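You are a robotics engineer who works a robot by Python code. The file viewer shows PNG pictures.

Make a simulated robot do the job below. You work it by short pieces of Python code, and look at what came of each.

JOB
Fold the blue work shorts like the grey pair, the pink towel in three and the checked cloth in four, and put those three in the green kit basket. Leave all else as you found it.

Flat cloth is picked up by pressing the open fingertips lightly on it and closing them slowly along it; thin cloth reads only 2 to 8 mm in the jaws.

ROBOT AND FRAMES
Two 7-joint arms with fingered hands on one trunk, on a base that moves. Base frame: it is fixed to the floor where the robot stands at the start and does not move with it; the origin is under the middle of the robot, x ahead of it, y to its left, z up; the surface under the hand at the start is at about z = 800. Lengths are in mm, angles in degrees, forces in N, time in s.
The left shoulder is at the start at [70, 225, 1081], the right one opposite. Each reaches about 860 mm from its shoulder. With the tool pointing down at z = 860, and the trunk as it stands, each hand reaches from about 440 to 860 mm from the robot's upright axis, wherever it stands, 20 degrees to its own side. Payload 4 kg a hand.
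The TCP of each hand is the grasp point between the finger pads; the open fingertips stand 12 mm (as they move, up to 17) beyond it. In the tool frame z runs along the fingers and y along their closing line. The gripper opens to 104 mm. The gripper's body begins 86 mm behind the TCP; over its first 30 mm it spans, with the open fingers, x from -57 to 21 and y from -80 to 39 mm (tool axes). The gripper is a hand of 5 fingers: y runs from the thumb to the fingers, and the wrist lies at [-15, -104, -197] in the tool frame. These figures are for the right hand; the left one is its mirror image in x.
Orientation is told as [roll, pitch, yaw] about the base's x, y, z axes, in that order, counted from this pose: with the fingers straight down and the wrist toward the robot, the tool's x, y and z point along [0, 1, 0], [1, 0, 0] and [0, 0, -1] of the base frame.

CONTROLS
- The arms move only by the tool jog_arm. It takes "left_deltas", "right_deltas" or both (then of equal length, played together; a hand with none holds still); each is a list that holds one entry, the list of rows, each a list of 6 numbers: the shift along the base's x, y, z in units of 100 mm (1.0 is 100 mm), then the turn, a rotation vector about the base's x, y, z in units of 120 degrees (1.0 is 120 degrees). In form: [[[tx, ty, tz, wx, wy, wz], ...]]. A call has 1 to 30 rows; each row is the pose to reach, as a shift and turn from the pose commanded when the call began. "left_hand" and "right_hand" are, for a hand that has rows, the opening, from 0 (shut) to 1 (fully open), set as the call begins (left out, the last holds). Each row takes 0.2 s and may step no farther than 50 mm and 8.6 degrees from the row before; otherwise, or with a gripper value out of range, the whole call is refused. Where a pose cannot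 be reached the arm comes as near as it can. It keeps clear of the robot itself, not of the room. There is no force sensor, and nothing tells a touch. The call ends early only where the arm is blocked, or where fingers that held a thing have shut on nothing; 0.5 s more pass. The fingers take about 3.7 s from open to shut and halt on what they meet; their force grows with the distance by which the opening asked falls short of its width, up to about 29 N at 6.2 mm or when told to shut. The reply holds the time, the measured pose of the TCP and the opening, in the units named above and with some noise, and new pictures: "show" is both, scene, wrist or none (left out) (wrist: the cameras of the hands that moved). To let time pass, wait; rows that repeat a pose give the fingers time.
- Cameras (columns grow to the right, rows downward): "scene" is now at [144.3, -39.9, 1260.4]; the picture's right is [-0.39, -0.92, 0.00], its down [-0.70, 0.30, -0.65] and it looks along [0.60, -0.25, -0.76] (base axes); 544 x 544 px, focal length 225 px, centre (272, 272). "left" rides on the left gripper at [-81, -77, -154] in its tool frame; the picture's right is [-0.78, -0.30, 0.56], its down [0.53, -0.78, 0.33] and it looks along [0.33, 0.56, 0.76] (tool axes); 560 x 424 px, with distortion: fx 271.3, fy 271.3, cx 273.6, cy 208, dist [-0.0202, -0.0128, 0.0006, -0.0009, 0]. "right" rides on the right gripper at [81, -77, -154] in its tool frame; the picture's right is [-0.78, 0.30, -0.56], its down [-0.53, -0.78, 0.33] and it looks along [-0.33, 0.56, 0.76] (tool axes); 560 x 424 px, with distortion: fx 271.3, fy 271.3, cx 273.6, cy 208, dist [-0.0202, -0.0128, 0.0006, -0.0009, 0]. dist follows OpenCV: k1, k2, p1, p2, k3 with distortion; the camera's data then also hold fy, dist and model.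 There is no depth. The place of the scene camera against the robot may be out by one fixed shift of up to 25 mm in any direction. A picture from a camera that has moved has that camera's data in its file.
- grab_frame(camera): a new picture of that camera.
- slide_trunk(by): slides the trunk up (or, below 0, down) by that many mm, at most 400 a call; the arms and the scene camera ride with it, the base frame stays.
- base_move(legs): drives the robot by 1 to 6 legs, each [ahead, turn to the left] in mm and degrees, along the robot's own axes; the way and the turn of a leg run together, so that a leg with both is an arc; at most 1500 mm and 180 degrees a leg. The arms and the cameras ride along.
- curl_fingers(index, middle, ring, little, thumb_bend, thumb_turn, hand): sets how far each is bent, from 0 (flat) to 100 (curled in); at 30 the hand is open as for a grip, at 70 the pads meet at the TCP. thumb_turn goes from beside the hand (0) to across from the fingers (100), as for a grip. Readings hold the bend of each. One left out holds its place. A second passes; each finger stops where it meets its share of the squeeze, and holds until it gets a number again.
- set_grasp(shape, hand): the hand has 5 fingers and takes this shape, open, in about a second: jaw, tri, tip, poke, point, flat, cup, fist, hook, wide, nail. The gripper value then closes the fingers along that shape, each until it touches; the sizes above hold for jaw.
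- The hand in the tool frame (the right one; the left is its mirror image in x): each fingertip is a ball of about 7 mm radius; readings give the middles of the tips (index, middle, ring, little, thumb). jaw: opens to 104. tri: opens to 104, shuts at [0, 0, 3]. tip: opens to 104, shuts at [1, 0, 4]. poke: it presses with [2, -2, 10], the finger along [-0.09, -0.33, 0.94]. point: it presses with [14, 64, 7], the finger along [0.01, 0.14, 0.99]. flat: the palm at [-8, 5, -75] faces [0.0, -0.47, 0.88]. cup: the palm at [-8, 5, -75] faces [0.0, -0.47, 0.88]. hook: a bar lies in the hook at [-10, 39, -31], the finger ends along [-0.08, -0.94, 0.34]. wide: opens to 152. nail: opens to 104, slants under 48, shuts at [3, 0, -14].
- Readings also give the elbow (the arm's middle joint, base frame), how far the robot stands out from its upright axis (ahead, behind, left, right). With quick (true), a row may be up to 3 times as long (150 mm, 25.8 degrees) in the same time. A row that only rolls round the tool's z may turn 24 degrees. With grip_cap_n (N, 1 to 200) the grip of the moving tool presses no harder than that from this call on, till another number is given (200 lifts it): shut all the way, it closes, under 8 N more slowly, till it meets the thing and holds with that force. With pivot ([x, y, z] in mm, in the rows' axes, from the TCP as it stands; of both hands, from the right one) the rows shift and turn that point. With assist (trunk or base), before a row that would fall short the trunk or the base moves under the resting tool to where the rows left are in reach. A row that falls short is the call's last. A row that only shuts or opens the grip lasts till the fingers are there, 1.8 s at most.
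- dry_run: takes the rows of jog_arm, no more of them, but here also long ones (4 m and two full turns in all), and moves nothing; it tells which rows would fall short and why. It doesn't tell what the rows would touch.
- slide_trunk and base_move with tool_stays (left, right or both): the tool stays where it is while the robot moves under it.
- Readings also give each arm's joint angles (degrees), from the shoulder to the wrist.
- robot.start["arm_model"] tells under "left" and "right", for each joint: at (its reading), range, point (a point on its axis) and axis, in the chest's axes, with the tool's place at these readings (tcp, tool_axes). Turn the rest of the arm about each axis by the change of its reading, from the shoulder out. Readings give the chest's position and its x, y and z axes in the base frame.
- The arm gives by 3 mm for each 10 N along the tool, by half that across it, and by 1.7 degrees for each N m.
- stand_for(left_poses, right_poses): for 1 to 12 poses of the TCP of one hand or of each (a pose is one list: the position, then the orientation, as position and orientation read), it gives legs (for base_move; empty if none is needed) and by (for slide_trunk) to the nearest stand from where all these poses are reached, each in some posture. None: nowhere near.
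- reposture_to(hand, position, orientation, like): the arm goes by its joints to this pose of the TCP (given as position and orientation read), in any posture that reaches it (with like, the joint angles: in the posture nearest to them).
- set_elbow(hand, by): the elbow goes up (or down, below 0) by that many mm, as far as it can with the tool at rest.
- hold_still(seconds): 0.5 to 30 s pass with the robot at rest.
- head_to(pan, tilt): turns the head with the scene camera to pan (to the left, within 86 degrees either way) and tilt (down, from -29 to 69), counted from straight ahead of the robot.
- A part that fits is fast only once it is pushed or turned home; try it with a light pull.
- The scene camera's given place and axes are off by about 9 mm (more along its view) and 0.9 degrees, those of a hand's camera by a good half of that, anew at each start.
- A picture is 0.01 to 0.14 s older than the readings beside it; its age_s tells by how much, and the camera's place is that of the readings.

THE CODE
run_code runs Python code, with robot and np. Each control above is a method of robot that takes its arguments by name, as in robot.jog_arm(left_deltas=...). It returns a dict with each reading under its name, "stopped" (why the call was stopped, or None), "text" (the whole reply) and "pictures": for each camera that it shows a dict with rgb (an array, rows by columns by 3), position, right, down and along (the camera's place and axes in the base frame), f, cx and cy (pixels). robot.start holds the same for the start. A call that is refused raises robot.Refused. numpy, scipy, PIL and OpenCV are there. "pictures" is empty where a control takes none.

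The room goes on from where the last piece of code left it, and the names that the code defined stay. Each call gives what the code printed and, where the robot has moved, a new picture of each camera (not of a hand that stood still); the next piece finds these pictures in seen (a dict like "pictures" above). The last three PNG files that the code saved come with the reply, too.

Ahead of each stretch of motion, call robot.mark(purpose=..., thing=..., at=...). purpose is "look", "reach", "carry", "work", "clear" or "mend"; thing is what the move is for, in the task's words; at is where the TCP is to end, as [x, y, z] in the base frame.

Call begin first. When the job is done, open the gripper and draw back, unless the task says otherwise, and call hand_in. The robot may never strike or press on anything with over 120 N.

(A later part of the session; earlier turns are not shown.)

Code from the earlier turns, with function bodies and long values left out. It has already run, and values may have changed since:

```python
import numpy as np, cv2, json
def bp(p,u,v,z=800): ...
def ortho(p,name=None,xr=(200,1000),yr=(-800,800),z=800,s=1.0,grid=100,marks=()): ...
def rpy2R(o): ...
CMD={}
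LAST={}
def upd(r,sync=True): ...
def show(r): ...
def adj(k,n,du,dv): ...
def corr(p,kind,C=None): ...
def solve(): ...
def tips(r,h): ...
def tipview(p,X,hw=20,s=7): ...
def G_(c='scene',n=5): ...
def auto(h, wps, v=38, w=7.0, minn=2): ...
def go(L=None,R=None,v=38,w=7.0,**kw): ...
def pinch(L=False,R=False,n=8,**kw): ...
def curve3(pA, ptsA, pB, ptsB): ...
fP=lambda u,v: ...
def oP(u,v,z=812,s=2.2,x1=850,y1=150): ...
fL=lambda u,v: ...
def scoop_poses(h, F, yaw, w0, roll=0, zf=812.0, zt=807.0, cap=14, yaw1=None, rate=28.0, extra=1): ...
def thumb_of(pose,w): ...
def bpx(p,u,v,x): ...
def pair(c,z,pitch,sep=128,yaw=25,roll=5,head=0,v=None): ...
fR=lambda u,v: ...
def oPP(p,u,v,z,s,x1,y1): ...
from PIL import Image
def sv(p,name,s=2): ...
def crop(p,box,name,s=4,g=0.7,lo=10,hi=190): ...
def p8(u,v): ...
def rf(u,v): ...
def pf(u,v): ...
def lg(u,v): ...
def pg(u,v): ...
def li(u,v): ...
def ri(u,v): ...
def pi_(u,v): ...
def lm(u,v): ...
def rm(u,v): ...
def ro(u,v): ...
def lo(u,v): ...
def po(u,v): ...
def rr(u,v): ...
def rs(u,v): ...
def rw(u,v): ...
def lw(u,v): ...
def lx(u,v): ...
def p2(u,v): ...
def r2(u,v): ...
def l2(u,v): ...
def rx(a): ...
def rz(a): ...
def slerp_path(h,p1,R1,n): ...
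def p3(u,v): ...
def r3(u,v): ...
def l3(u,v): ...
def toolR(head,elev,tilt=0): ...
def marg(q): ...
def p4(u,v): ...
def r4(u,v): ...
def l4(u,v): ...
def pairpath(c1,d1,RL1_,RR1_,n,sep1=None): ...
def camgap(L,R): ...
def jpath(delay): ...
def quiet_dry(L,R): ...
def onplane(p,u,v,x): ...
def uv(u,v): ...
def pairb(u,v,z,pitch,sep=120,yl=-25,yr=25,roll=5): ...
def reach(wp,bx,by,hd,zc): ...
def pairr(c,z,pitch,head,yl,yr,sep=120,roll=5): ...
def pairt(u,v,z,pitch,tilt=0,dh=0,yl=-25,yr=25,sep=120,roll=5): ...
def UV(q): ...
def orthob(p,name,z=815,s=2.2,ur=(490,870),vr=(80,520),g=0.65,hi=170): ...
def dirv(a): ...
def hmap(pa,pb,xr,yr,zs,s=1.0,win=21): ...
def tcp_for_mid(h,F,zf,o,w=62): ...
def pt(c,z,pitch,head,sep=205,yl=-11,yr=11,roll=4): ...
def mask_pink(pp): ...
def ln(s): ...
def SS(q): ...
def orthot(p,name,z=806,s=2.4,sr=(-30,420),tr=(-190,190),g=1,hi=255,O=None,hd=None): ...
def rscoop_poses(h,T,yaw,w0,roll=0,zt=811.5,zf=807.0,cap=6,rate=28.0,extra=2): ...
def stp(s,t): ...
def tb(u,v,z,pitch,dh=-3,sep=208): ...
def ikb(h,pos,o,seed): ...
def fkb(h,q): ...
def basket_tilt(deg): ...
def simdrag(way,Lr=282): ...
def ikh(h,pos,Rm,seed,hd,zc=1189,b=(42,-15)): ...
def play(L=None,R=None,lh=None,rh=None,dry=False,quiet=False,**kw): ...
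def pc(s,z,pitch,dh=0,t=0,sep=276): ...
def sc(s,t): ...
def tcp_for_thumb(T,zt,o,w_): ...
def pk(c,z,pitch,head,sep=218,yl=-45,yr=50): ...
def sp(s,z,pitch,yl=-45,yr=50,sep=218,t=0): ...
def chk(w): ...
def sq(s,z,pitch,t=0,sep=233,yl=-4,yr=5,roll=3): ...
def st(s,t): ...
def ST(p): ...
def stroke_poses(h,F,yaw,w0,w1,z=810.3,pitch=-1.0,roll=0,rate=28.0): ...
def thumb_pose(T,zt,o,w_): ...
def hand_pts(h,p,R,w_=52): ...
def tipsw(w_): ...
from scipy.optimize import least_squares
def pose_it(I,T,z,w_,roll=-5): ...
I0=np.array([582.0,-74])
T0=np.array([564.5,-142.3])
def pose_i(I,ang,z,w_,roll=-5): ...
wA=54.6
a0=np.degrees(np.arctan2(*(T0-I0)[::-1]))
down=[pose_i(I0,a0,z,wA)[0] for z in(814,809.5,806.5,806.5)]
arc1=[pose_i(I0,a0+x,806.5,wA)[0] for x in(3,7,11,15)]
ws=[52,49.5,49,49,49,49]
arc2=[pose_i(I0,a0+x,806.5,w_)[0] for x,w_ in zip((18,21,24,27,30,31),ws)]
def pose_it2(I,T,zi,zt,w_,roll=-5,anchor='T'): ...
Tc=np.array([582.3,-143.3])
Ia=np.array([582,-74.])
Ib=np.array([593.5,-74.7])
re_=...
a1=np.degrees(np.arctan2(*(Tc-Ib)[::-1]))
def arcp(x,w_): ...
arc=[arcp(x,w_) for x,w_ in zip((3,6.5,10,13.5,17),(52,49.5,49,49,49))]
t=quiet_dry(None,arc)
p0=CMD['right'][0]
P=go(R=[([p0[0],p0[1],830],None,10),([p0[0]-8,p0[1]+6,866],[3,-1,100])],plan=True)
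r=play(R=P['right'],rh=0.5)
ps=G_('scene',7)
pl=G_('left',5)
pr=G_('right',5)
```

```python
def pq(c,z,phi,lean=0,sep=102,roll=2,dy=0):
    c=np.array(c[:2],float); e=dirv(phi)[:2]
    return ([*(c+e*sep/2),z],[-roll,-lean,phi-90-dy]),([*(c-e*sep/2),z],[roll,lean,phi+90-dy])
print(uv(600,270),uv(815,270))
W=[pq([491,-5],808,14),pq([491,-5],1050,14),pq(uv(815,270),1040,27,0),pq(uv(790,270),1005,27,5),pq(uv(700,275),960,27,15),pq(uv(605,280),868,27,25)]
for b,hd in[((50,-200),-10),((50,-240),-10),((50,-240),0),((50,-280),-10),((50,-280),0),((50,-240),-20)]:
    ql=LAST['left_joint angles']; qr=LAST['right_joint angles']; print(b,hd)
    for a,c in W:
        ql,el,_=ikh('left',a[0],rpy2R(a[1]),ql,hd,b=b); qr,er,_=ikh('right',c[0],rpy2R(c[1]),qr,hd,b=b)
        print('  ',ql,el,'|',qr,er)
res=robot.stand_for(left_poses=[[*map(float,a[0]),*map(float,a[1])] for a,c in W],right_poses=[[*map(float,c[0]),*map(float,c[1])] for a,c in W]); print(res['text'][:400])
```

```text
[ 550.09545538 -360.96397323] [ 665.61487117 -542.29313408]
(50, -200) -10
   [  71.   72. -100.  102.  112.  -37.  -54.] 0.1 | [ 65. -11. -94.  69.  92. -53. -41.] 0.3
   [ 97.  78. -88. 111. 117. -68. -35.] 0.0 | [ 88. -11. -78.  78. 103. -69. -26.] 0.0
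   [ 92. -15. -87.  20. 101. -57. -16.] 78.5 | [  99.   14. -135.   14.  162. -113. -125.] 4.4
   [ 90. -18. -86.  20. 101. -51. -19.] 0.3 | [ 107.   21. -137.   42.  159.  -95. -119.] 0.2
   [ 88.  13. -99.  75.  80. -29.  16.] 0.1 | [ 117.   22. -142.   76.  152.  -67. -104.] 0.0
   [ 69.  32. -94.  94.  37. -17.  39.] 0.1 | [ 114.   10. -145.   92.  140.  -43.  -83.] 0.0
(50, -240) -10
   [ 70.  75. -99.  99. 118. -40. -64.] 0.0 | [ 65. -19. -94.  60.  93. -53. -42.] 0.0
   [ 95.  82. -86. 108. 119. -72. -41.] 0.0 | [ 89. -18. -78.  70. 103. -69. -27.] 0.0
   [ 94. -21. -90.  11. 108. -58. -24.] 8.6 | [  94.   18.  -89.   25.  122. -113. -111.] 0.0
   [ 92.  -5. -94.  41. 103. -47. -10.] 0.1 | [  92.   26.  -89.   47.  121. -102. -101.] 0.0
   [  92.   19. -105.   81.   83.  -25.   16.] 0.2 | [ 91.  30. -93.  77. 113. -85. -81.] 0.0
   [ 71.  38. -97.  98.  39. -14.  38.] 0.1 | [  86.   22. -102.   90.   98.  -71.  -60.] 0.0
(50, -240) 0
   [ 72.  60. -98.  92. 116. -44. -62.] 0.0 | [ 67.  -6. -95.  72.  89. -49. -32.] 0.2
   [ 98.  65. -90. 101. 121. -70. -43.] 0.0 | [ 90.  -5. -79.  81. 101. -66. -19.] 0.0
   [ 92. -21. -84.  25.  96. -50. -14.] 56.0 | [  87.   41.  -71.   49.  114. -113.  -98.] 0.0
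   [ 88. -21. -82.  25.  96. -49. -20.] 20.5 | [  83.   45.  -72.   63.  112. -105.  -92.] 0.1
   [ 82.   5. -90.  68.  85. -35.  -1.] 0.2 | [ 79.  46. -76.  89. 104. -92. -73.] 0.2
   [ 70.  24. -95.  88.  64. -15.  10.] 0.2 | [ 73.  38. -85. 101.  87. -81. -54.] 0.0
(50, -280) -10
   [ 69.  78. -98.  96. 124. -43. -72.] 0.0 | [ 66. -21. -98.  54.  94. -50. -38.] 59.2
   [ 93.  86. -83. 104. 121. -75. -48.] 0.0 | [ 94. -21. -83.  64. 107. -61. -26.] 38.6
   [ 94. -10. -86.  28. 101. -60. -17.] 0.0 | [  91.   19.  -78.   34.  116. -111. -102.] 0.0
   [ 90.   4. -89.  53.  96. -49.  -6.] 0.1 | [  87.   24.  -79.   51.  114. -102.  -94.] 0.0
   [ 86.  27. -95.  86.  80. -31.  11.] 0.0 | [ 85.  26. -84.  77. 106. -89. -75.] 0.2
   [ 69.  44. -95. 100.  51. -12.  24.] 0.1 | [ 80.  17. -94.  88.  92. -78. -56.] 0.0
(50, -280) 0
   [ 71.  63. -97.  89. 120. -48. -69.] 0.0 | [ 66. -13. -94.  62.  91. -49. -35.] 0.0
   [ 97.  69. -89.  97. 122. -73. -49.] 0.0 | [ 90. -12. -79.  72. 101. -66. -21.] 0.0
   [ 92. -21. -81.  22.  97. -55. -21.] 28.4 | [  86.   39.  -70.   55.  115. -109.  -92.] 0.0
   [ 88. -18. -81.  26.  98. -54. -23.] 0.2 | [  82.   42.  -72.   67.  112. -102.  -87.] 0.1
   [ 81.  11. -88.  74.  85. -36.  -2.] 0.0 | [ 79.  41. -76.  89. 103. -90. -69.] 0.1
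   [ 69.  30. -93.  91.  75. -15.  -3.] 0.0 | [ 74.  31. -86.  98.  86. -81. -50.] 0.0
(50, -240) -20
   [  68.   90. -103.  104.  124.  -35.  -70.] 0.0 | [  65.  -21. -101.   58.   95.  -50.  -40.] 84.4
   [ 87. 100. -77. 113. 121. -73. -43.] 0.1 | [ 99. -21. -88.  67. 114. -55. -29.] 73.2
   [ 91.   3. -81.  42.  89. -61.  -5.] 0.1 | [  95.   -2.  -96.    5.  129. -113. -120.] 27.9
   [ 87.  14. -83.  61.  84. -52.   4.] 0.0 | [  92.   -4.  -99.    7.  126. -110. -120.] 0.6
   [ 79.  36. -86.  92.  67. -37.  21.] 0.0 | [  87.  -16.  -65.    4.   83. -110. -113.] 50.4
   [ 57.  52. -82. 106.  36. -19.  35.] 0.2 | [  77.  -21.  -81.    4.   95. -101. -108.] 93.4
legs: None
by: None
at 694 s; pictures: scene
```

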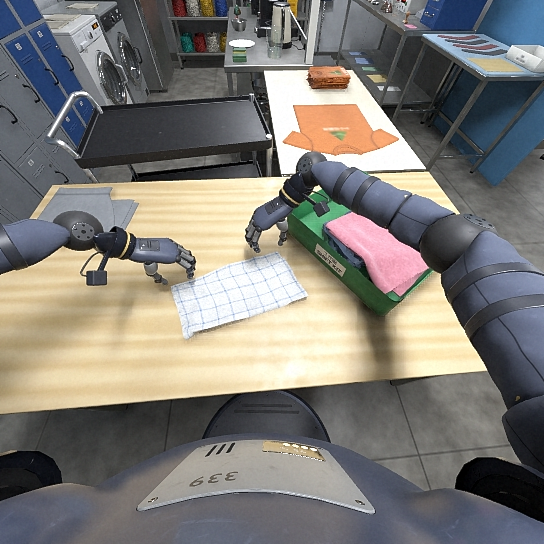

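```python
def sweepW(phi,endUV=(612,278),Ls=(200,178,120,60,18,0),zs=(1040,1012,992,950,895,868),leans=(6,8,12,18,24,25)):
    E=np.array(uv(*endUV)); e=dirv(phi+90)[:2]
    return [pq(E-e*L_,z,phi,ln) for L_,z,ln in zip(Ls,zs,leans)]
for phi in(12,18):
  W=[pq([491,-5],808,12),pq([491,-5],1050,12)]+sweepW(phi)
  for b,hd in[((55,-235),-8),((55,-255),-8),((55,-255),-4)]:
    ql=LAST['left_joint angles']; qr=LAST['right_joint angles']; print(phi,b,hd)
    for i,(a,c) in enumerate(W):
        ql,el,_=ikh('left',a[0],rpy2R(a[1]),ql,hd,b=b); qr,er,_=ikh('right',c[0],rpy2R(c[1]),qr,hd,b=b)
        if i in(0,2,3,5,7): print('  ',ql,el,'|',qr,er)
print([np.round(UV(np.array(a[0][:2]))) for a,c in sweepW(15)])
```

```text
12 (55, -235) -8
   [ 70.  72. -99.  99. 117. -41. -64.] 0.0 | [ 65. -15. -95.  66.  90. -50. -35.] 0.0
   [ 94. -21. -90.  21. 117. -56. -34.] 2.1 | [  84.   46.  -70.   74.  113. -101.  -76.] 0.0
   [ 91. -11. -93.  39. 114. -48. -28.] 0.0 | [ 82.  46. -71.  79. 111. -96. -73.] 0.0
   [ 84.  19. -97.  79. 107. -28. -23.] 0.0 | [ 80.  37. -79.  95.  98. -85. -52.] 0.2
   [ 67.  30. -88.  83. 112. -22. -45.] 0.0 | [ 75.  27. -87.  95.  86. -79. -43.] 0.0
12 (55, -255) -8
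   [ 70.  74. -98.  97. 120. -43. -68.] 0.0 | [ 65. -19. -95.  61.  91. -51. -37.] 0.0
   [ 92. -15. -85.  31. 109. -56. -29.] 0.1 | [ 84.  45. -70.  76. 113. -99. -73.] 0.0
   [ 89.  -6. -87.  46. 106. -50. -24.] 0.1 | [ 82.  45. -71.  81. 111. -95. -71.] 0.0
   [ 79.  23. -89.  81. 101. -33. -22.] 0.0 | [ 80.  35. -79.  95.  98. -85. -50.] 0.2
   [ 63.  32. -82.  85. 108. -26. -45.] 0.0 | [ 75.  24. -88.  94.  85. -79. -41.] 0.0
12 (55, -255) -4
   [ 71.  67. -98.  94. 119. -45. -67.] 0.0 | [ 66. -14. -95.  66.  89. -49. -32.] 0.0
   [ 94. -21. -90.  25. 117. -55. -34.] 6.9 | [ 84.  52. -70.  80. 115. -98. -72.] 0.1
   [ 91. -14. -92.  36. 116. -50. -32.] 0.0 | [ 82.  52. -72.  85. 112. -94. -70.] 0.0
   [ 83.  16. -95.  76. 111. -30. -29.] 0.0 | [ 80.  41. -80.  99.  98. -83. -48.] 0.2
   [ 66.  26. -87.  81. 115. -26. -50.] 0.0 | [ 75.  30. -88.  98.  85. -78. -38.] 0.0
18 (55, -235) -8
   [ 70.  72. -99.  99. 117. -41. -64.] 0.0 | [ 65. -15. -95.  66.  90. -50. -35.] 0.0
   [ 93. -21. -85.  19. 109. -56. -29.] 0.2 | [  86.   40.  -71.   65.  112. -105.  -85.] 0.1
   [ 90.  -9. -89.  41. 105. -48. -20.] 0.0 | [  83.   41.  -72.   71.  110. -100.  -81.] 0.0
   [ 84.  21. -96.  82.  92. -26.  -6.] 0.0 | [ 80.  36. -79.  92.  99. -87. -60.] 0.2
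   [ 71.  31. -96.  88.  96. -13. -22.] 0.1 | [ 75.  28. -87.  94.  87. -80. -49.] 0.0
18 (55, -255) -8
   [ 70.  74. -98.  97. 120. -43. -68.] 0.0 | [ 65. -19. -95.  61.  91. -51. -37.] 0.0
   [ 93. -13. -87.  32. 107. -54. -23.] 0.1 | [  86.   39.  -70.   67.  112. -104.  -82.] 0.1
   [ 90.  -4. -90.  47. 104. -47. -17.] 0.1 | [ 83.  40. -71.  73. 110. -99. -78.] 0.0
   [ 84.  24. -96.  85.  93. -27.  -7.] 0.0 | [ 79.  33. -79.  92.  98. -87. -57.] 0.2
   [ 69.  35. -94.  90.  99. -15. -27.] 0.1 | [ 75.  25. -87.  93.  86. -81. -47.] 0.0
18 (55, -255) -4
   [ 71.  67. -98.  94. 119. -45. -67.] 0.0 | [ 66. -14. -95.  66.  89. -49. -32.] 0.0
   [ 94. -21. -90.  23. 114. -53. -29.] 5.0 | [  85.   47.  -70.   72.  113. -103.  -80.] 0.1
   [ 91. -13. -92.  38. 112. -48. -24.] 0.1 | [ 82.  47. -71.  78. 111. -98. -77.] 0.0
   [ 86.  18. -99.  80. 102. -25. -14.] 0.0 | [ 79.  40. -78.  96.  99. -86. -56.] 0.2
   [ 70.  29. -94.  86. 105. -16. -34.] 0.0 | [ 74.  30. -86.  98.  86. -80. -45.] 0.0
Traceback (most recent call last):
  File "code277", line 11, in <module>
    print([np.round(UV(np.array(a[0][:2]))) for a,c in sweepW(15)])
                    ~~^^^^^^^^^^^^^^^^^^^^
  File "code154", line 1, in UV
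    def UV(q): return np.round([q[:2]@EU[:2],q[:2]@EV[:2],q[2]])
                                                          ~^^^
IndexError: index 2 is out of bounds for axis 0 with size 2
at 694 s; pictures: none, as the robot has not moved
```

```python
ps=G_('scene',3)
for u,v in[(30,410),(150,403),(272,391),(400,378),(470,372)]: print(bp(ps,u,v,800.5).round(0))
robot.mark(purpose='look',thing='floor beside the table (step toward the basket)',at=[591,-101,865])
r=robot.head_to(pan=-70,tilt=48); upd(r,False)
pz=G_('scene',2); crop(pz,(0,0,544,544),'s.png',s=2,g=0.8,lo=0,hi=230)
```

```text
[269. 444. 800.]
[248. 200. 800.]
[234. -61. 800.]
[ 220. -354.  800.]
[ 209. -522.  800.]
at 696 s; pictures: scene, s.png
```

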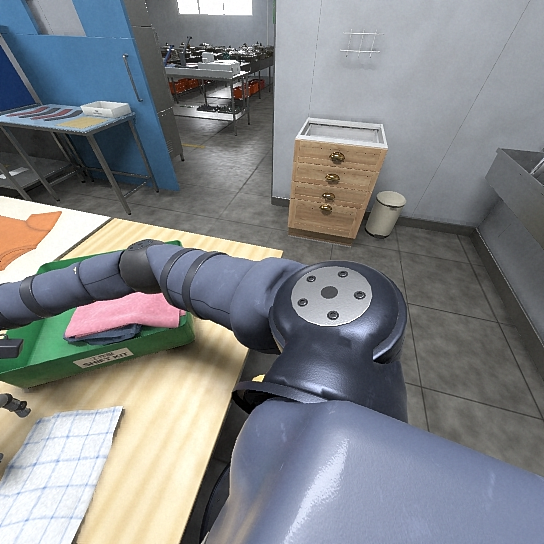

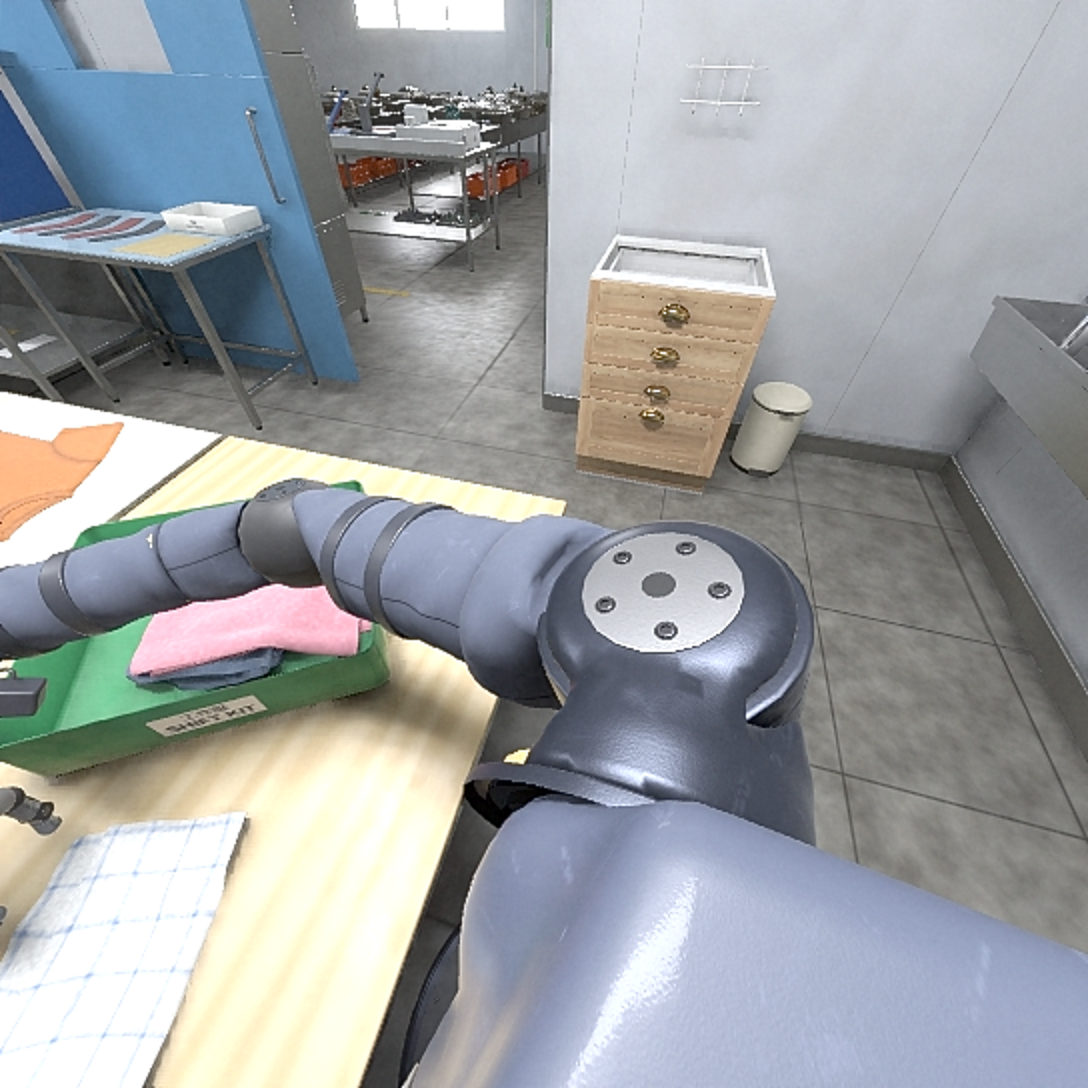

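```python
a,b=pq([488,-5+237],950,11)
pl0=CMD['left'][0]; pr0=CMD['right'][0]
wl=[([535,200,915],[-2,-1,-78]),a]; wr=[([520,40,935],[2,0,100]),b]
P=go(L=wl,R=wr,plan=True,v=40)
t=quiet_dry(P['left'],P['right']); print(t,camgap(P['left'],P['right']))
print(min(np.linalg.norm(hand_pts('right',*b_)[:,None]-hand_pts('left',*a_)[None],axis=2).min() for a_,b_ in zip(P['left'],P['right'])))
print(min(np.linalg.norm(hand_pts('right',*b_)-(a_[0]+a_[1]@np.array([-81,-77,-154.])),axis=1).min() for a_,b_ in zip(P['left'],P['right'])))
chk([(a,b)])
```

```text
every row is in reach 184.715998224301
8.646727800960404
77.03890544904296
[538. 242. 950.] [ 86.  80. -92. 104. 119. -61. -55.] 0.0 | [438. 222. 950.] [ 80. -18. -87.  68.  97. -59. -27.] 0.1
at 696 s; pictures: scene
```

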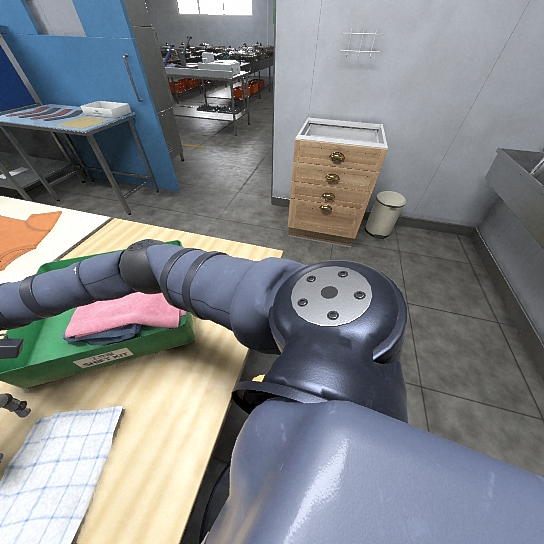

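```python
wl=[([537,195,915],[-2,-1,-78]),a]; wr=[([452,30,935],[2,0,100]),b]
P=go(L=wl,R=wr,plan=True,v=40)
t=quiet_dry(P['left'],P['right']); print(t,camgap(P['left'],P['right']))
g=min(np.linalg.norm(hand_pts('right',*b_)[:,None]-hand_pts('left',*a_)[None],axis=2).min() for a_,b_ in zip(P['left'],P['right'])); print(g)
if 'every row' in t and g>25:
    robot.mark(purpose='reach',thing='checked cloth (second fold, from a stand nearer the basket)',at=[538,5,950])
    r=play(P['left'],P['right'],lh=0.5,rh=0.5)
    if not r['stopped']:
        r=robot.base_move(legs=[[0,-80.5],[237,0],[0,82]]); upd(r); show(r)
        r=robot.head_to(pan=12,tilt=58); upd(r,False)
        ps=G_('scene',5); pl=G_('left',5); pr=G_('right',5)
        mk=[*tips(r,'left')[[0,1,2,4]],*tips(r,'right')[[0,1,2,4]]]
        ortho(ps,'s.png',xr=(320,680),yr=(-220,240),z=803,s=2.4,grid=40,marks=mk)
        ortho(pl,'l.png',xr=(340,660),yr=(-210,210),z=804,s=2.5,grid=40,marks=mk)
        ortho(pr,'r.png',xr=(340,660),yr=(-210,210),z=804,s=2.5,grid=40,marks=mk)
```

```text
every row is in reach 184.71599822430102
36.19951246596186
t 698.9 stopped None chest [40.7, -17.0, 1188.0] base [41.4, -18.4, -8.8]
  left [538.6, 241.3, 950.5] [-1.9, 0.1, -79.0] w 51.8 q [84.6, 79.7, -91.0, 104.0, 118.3, -61.3, -54.7] elb [271.0, 500.0, 1180.0]
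  right [437.4, 222.1, 949.3] [2.1, 0.3, 101.0] w 52.6 q [80.4, -18.6, -87.0, 68.2, 97.1, -59.7, -27.3] elb [393.1, -173.0, 1138.0]
t 707.7 stopped None chest [43.2, -256.1, 1188.0] base [44.5, -258.5, -7.8]
  left [536.3, 11.3, 949.7] [-1.9, 0.1, -78.0] w 51.8 q [84.3, 79.7, -90.8, 103.9, 118.3, -61.2, -54.8] elb [264.0, 265.0, 1180.0]
  right [435.6, -10.4, 948.9] [2.0, 0.2, 102.0] w 52.6 q [80.3, -18.5, -86.9, 68.5, 96.9, -59.6, -27.2] elb [398.0, -407.0, 1138.0]
at 710 s; pictures: scene, right, left, s.png, l.png, r.png
```

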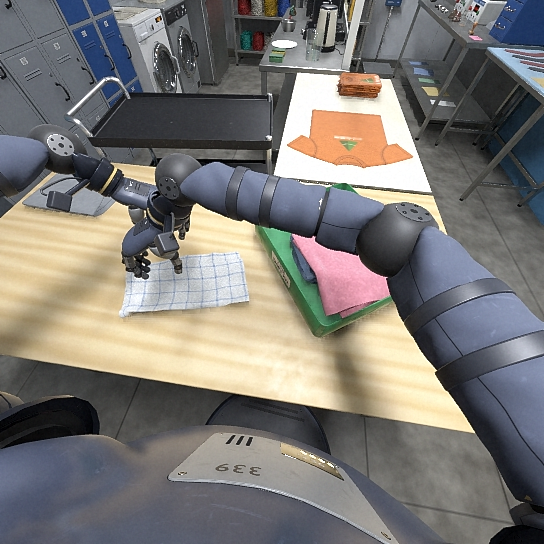

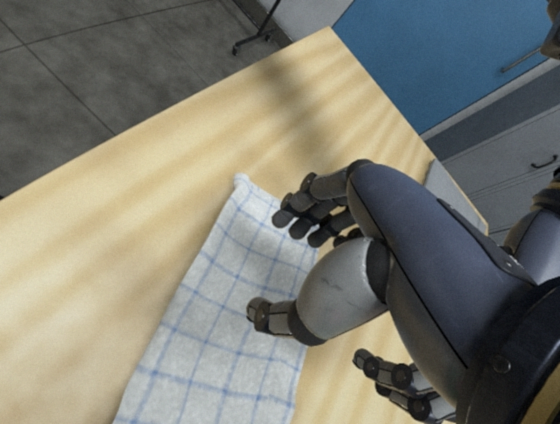

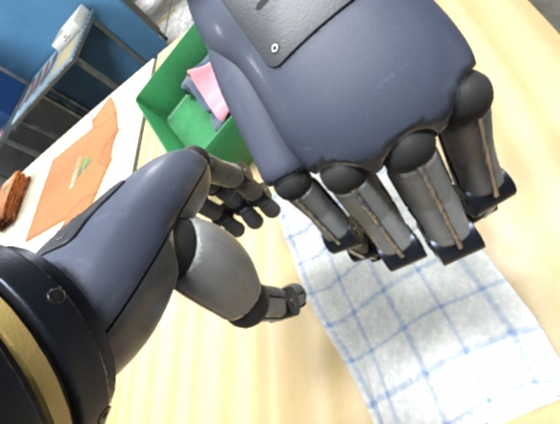

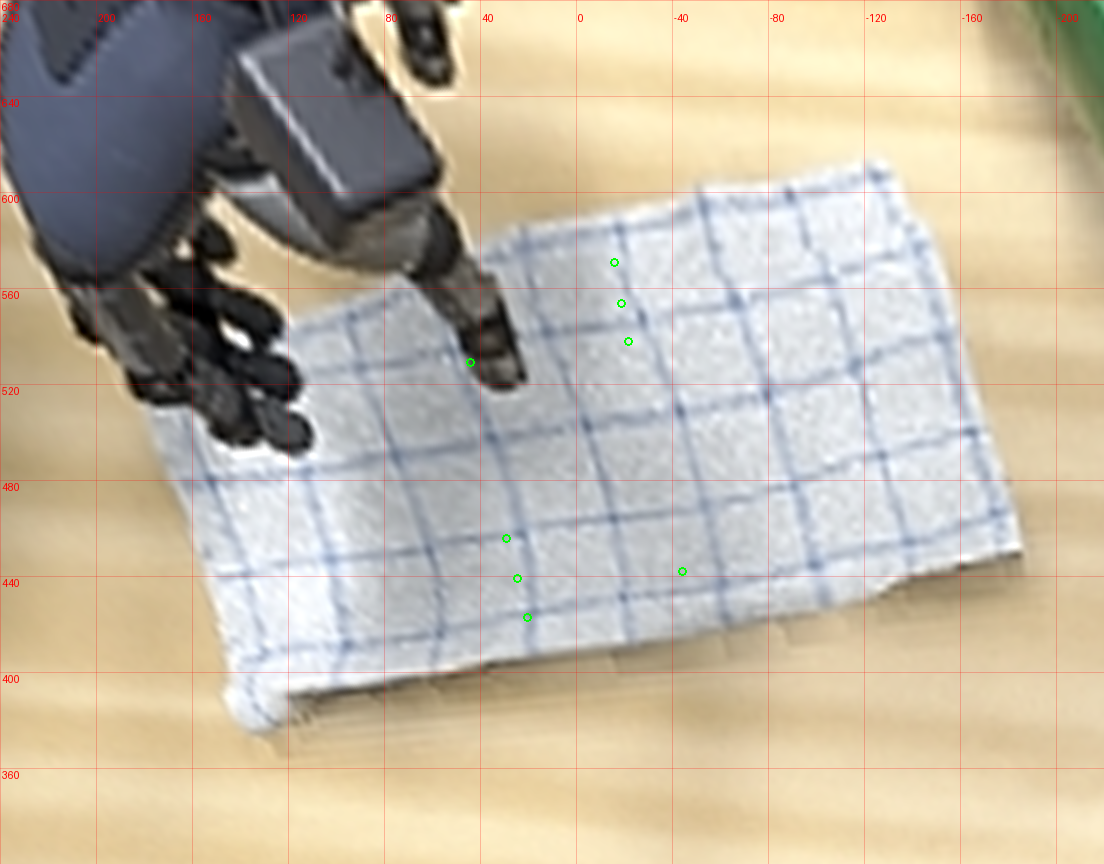

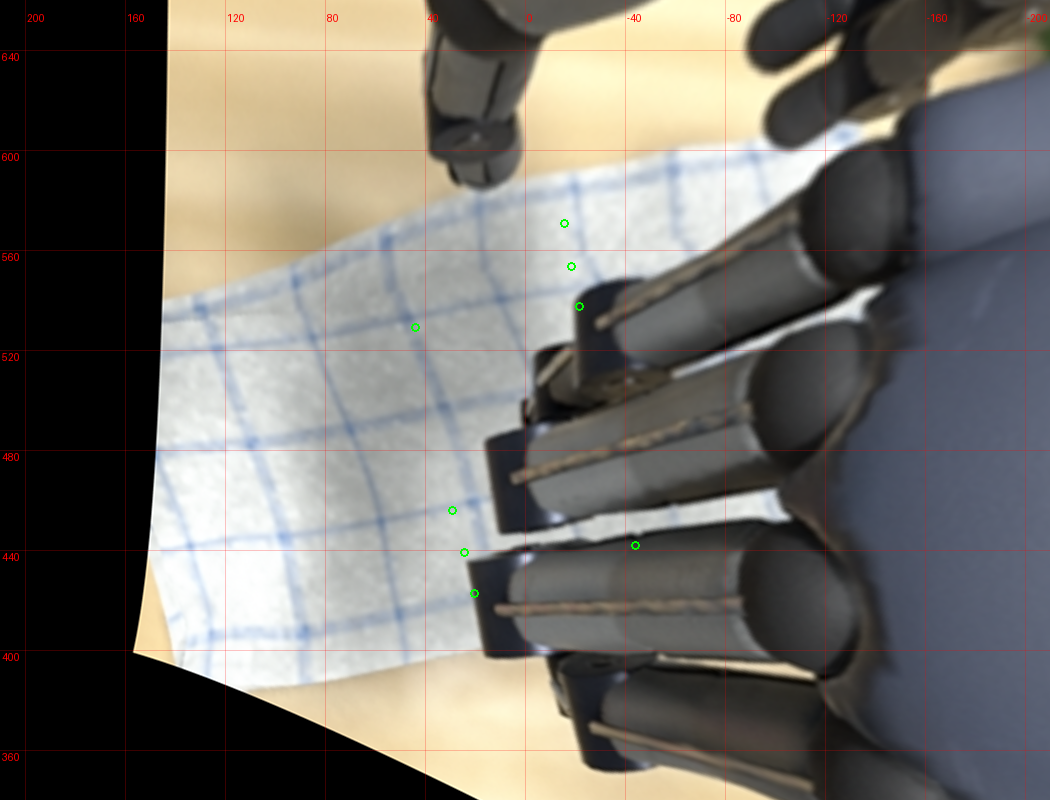

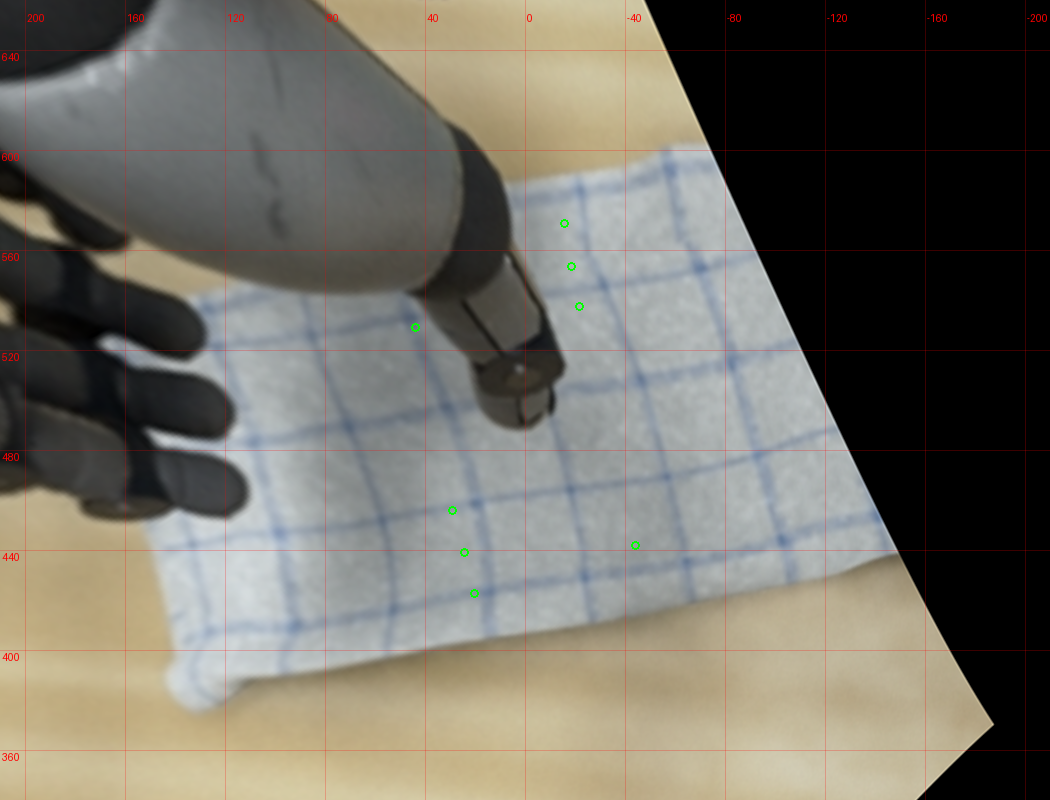

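```python
PL=np.array([542.5,14.5]); PR=np.array([433.5,-21.0])
oL=[-2,0.0,-78.5]; oR=[2,0.0,101.5]
robot.mark(purpose='reach',thing='checked cloth (middle column, second fold)',at=[542,14,808])
P=go(L=[([*PL,826],oL,30),([*PL,808.5],oL,6)],R=[([*PR,826],oR,30),([*PR,808.5],oR,6)],plan=True)
t=quiet_dry(P['left'],P['right']); print(t)
if 'every row' in t:
    r=play(P['left'],P['right'])
    print(tips(r,'left').round(1),tips(r,'right').round(1))
    if not r['stopped']:
        r=pinch(True,True,n=3)
        ps=G_('scene',7); pl=G_('left',3); pr=G_('right',3)
        mk=[*tips(r,'left')[[0,1,2,4]],*tips(r,'right')[[0,1,2,4]]]
        ortho(ps,'s.png',xr=(320,680),yr=(-220,240),z=803,s=2.4,grid=40,marks=mk)
        Image.fromarray(np.hstack([pl['rgb'],pr['rgb']]).astype(np.uint8)).resize((1680,636)).save('w.png')
```

```text
every row is in reach
t 711.5 stopped None chest [41.3, -256.6, 1188.1] base [44.5, -258.5, -7.9]
  left [542.3, 13.6, 812.4] [-1.7, -0.2, -78.5] w 52.2 q [68.2, 72.4, -94.9, 93.3, 121.1, -46.2, -70.4] elb [294.0, 248.0, 1143.0]
  right [432.9, -20.4, 812.2] [1.8, 0.0, 101.4] w 52.9 q [64.1, -17.8, -92.7, 61.7, 88.1, -52.5, -36.0] elb [372.0, -407.0, 1053.0]
[[543.2 -19.7 807.7]
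 [558.7 -16.4 808.8]
 [576.1 -13.9 811.2]
 [591.  -11.8 823.1]
 [535.6  47.7 809.2]] [[420.4  10.2 808.5]
 [437.9  13.8 808. ]
 [453.6  18.8 811. ]
 [468.4  23.  822.3]
 [439.3 -54.6 809.4]]
t 714.9 stopped None chest [41.6, -256.6, 1187.9] base [44.5, -258.5, -7.9]
  left [542.3, 13.0, 812.2] [-1.8, -0.2, -78.5] w 0.0 q [68.2, 72.4, -94.9, 93.4, 121.1, -46.3, -70.2] elb [294.0, 248.0, 1142.0]
  right [433.9, -20.8, 813.5] [1.8, 0.0, 101.5] w 0.0 q [64.2, -17.8, -92.5, 61.7, 88.2, -52.7, -36.2] elb [372.0, -408.0, 1053.0]
left [[-6.2, 5.9, 3.5], [8.9, 3.3, 2.9], [27.6, 0.4, 1.2], [42.6, 1.4, -11.8], [-2.3, -9.8, 2.0]]
right [[5.6, 0.3, 2.6], [-12.8, 0.6, 1.7], [-27.8, -1.2, 0.1], [-42.9, 2.4, -11.7], [-1.3, -13.8, 2.8]]
at 715 s; pictures: scene, right, left, s.png, w.png
```

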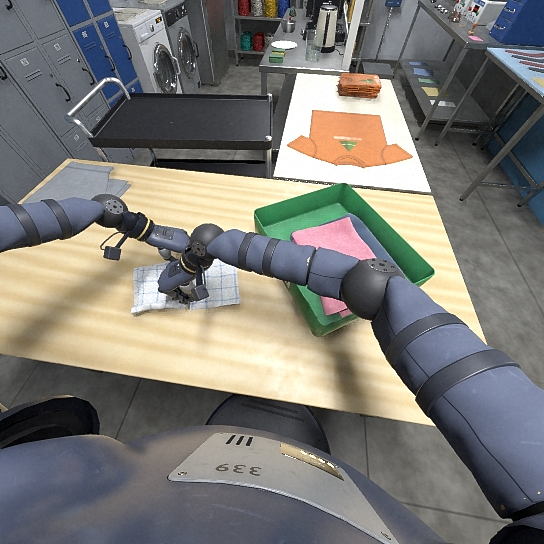

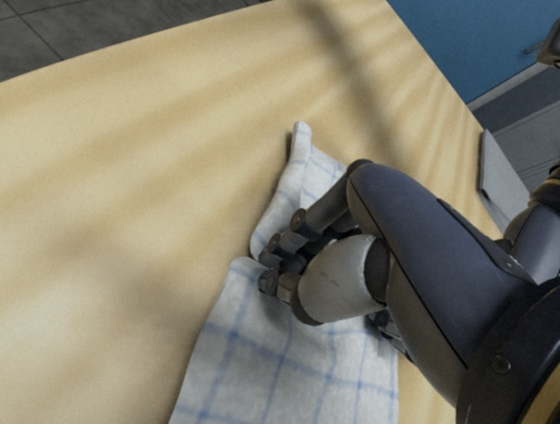

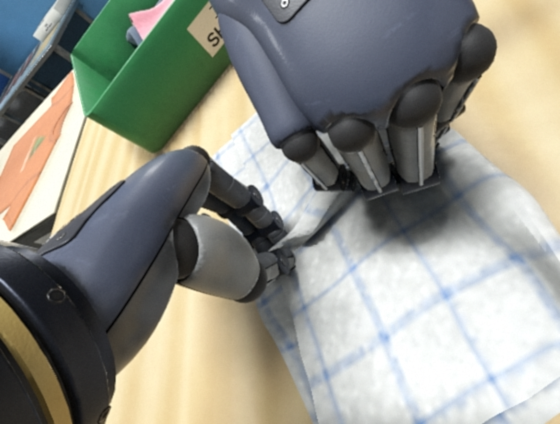

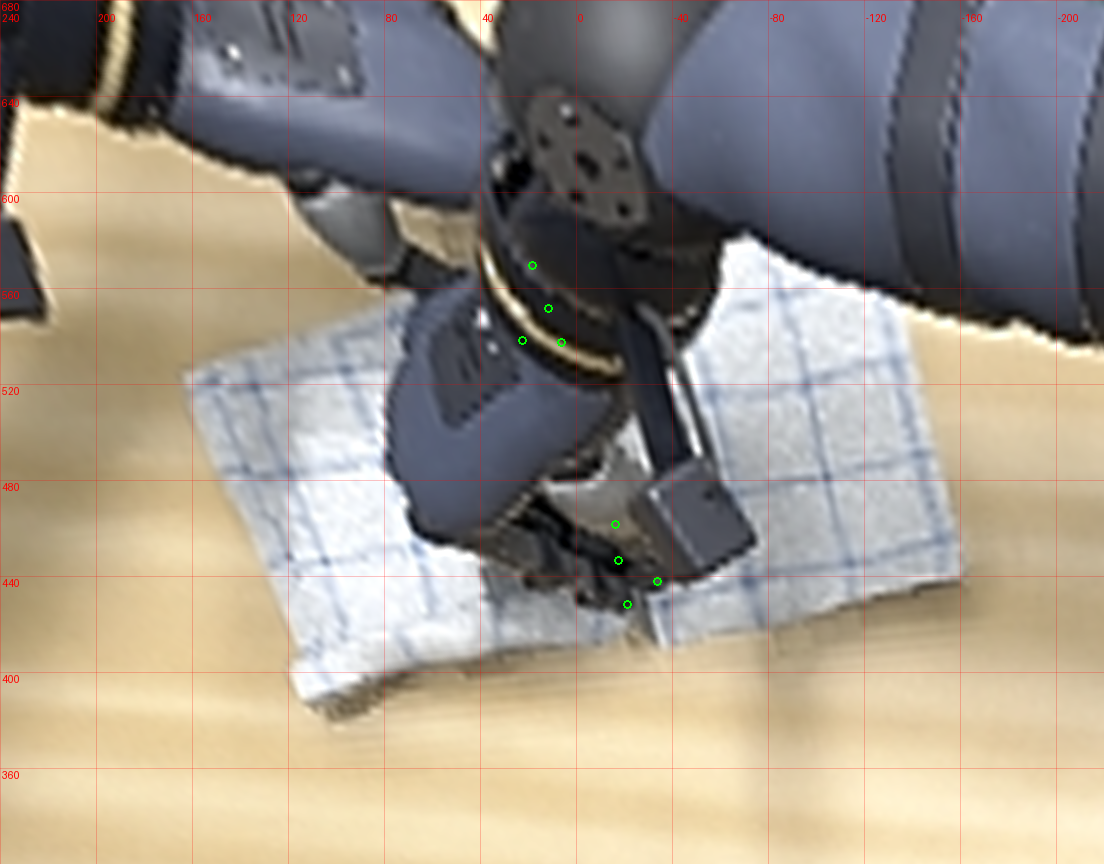

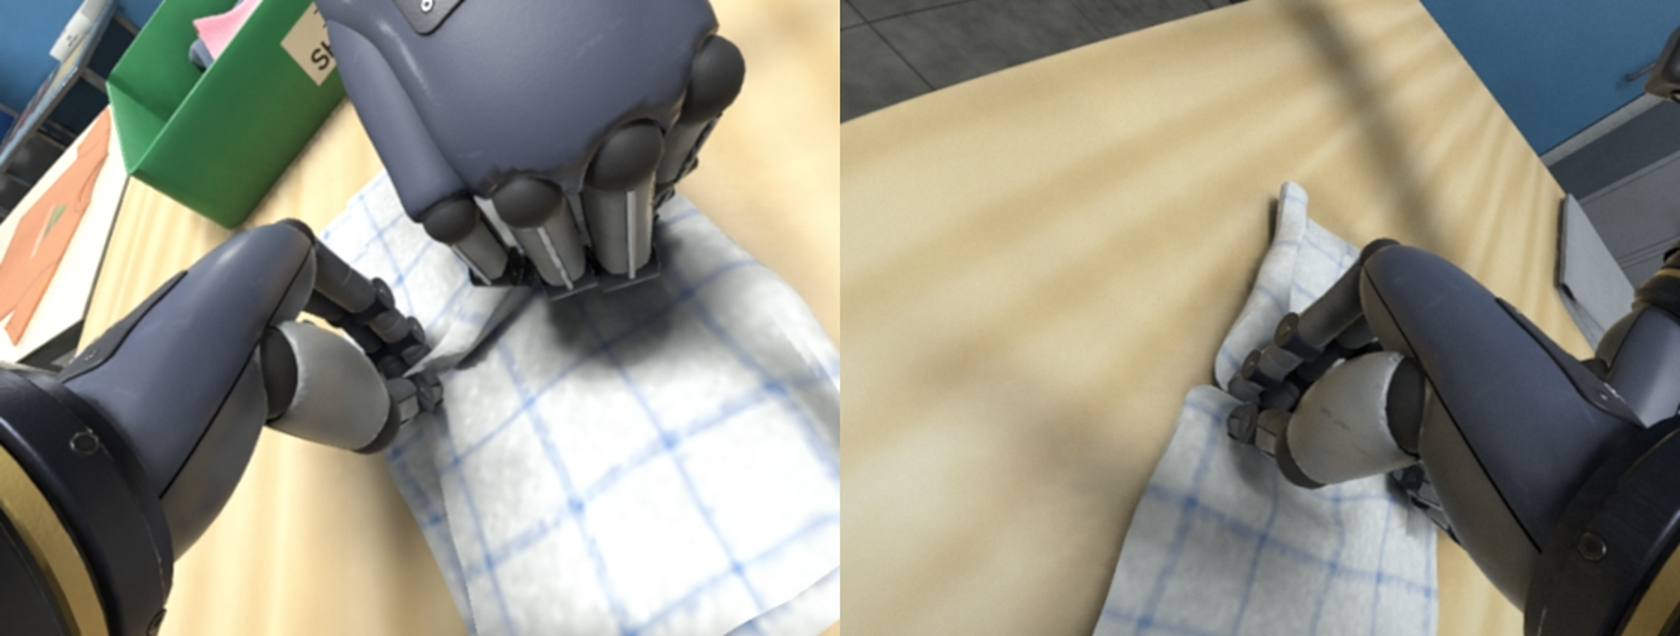

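```python
robot.mark(purpose='work',thing='checked cloth (second fold)',at=[543,15,1010])
e=(PL-PR)/np.linalg.norm(PL-PR)
P=go(L=[([*PL,860],oL,14),([*(PL+e*1),1015],oL,26)],R=[([*PR,861],oR,14),([*(PR-e*1),1015],oR,26)],plan=True)
t=quiet_dry(P['left'],P['right']); print(t)
if 'every row' in t:
    r=play(P['left'],P['right'])
    print(r['left_fingertips'],r['right_fingertips'])
    ps=G_('scene',7); pl=G_('left',3); pr=G_('right',3)
    crop(ps,(60,150,260,340),'s.png',s=5,g=1.0,lo=20,hi=255)
    Image.fromarray(np.hstack([pl['rgb'],pr['rgb']]).astype(np.uint8)).resize((1680,636)).save('w.png')
```

```text
every row is in reach
t 717.4 stopped None chest [42.9, -255.7, 1188.5] base [44.5, -258.5, -7.9]
  left [543.2, 14.2, 1014.3] [-2.0, 0.0, -78.5] w 0.0 q [89.8, 79.0, -85.8, 102.1, 120.1, -70.7, -50.9] elb [269.0, 263.0, 1190.0]
  right [432.7, -21.4, 1014.9] [2.0, 0.1, 101.5] w 0.0 q [90.2, -16.1, -85.9, 72.5, 105.0, -60.3, -23.9] elb [405.0, -421.0, 1191.0]
[[-5.7, 5.8, 4.6], [6.9, 3.2, 2.6], [26.3, 0.2, -0.3], [42.6, 1.4, -11.8], [-2.3, -8.8, 2.1]] [[5.6, 0.3, 2.6], [-12.8, 0.6, 1.7], [-26.4, -2.4, -1.0], [-42.9, 2.4, -11.7], [-1.3, -13.8, 2.8]]
at 718 s; pictures: scene, right, left, s.png, w.png
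```

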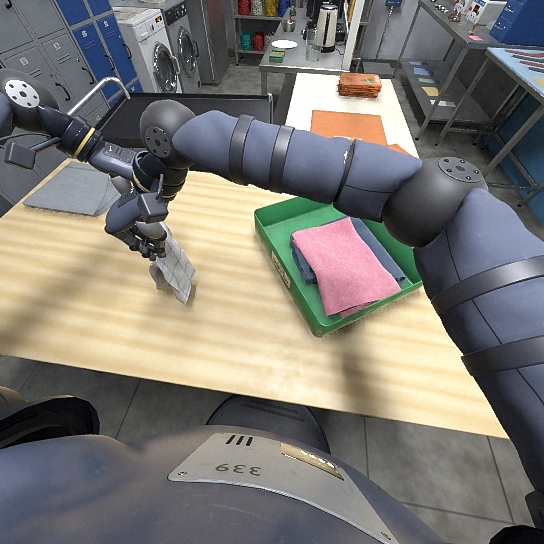

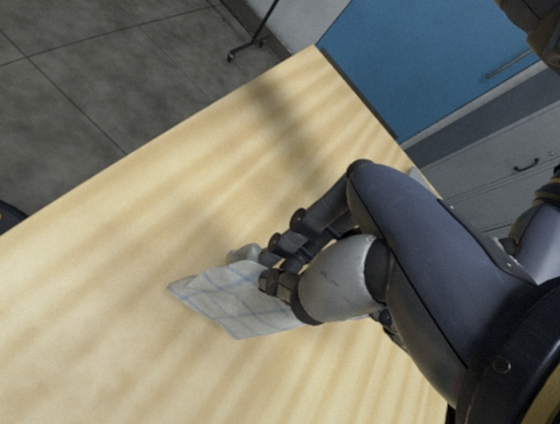

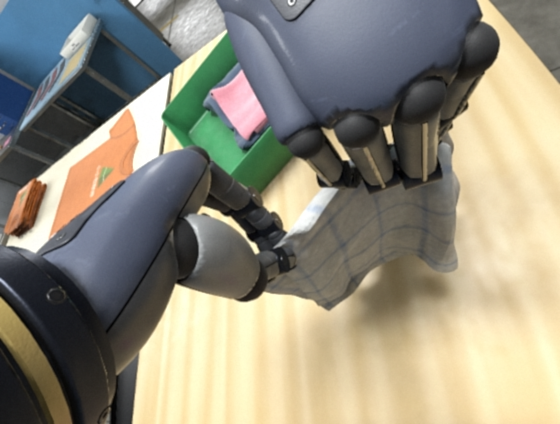

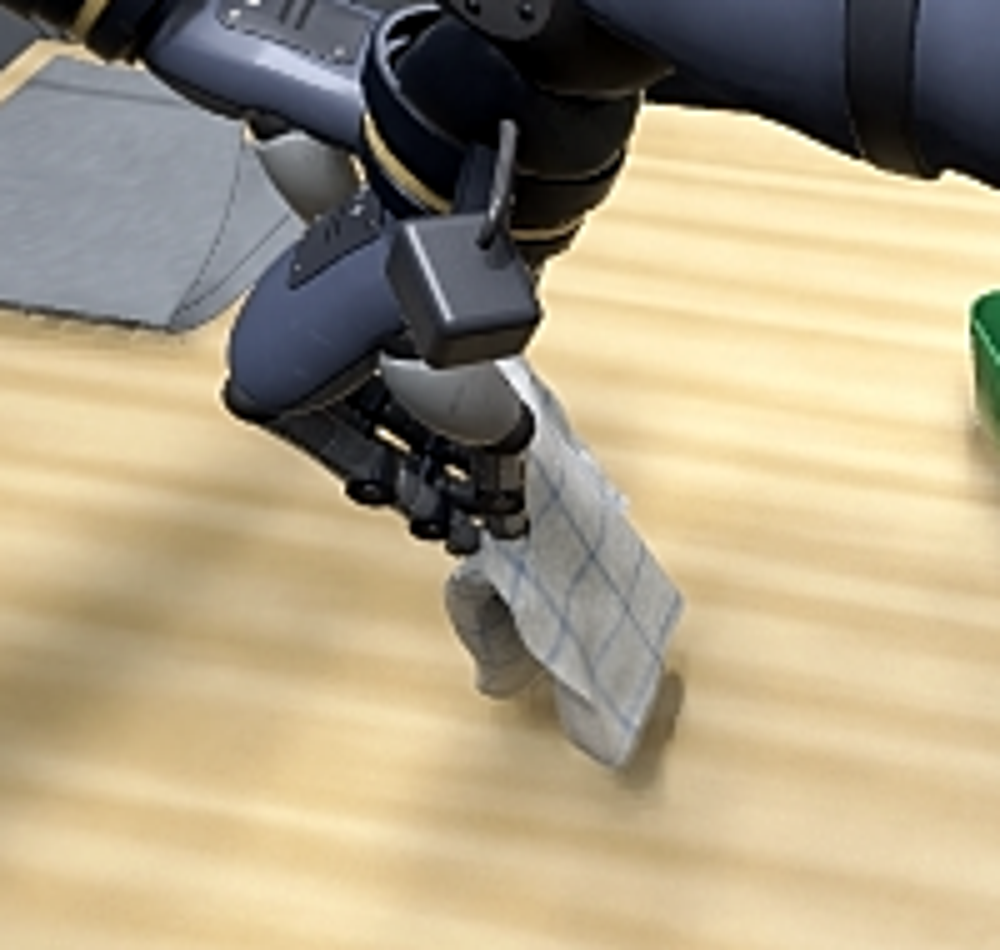

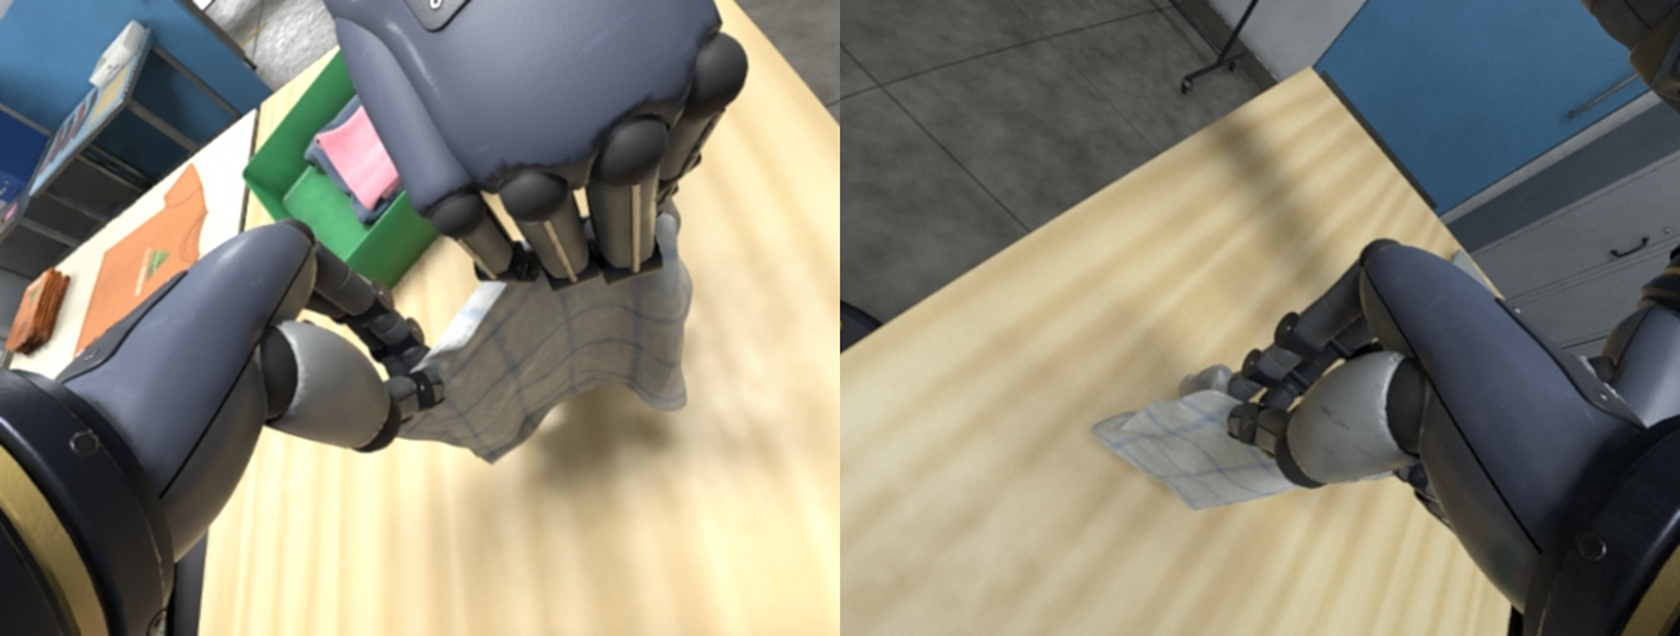

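```python
r=robot.hold_still(seconds=0.5); upd(r,False)
ps=G_('scene',11); pl=G_('left',7); pr=G_('right',7)
crop(ps,(135,205,215,315),'s.png',s=10,g=1.0,lo=40,hi=230)
crop(pl,(250,130,480,330),'l.png',s=5,g=1.0,lo=40,hi=220)
crop(pr,(150,230,400,360),'r.png',s=5,g=1.0,lo=40,hi=200)
```

```text
at 720 s; pictures: scene, s.png, l.png, r.png
```

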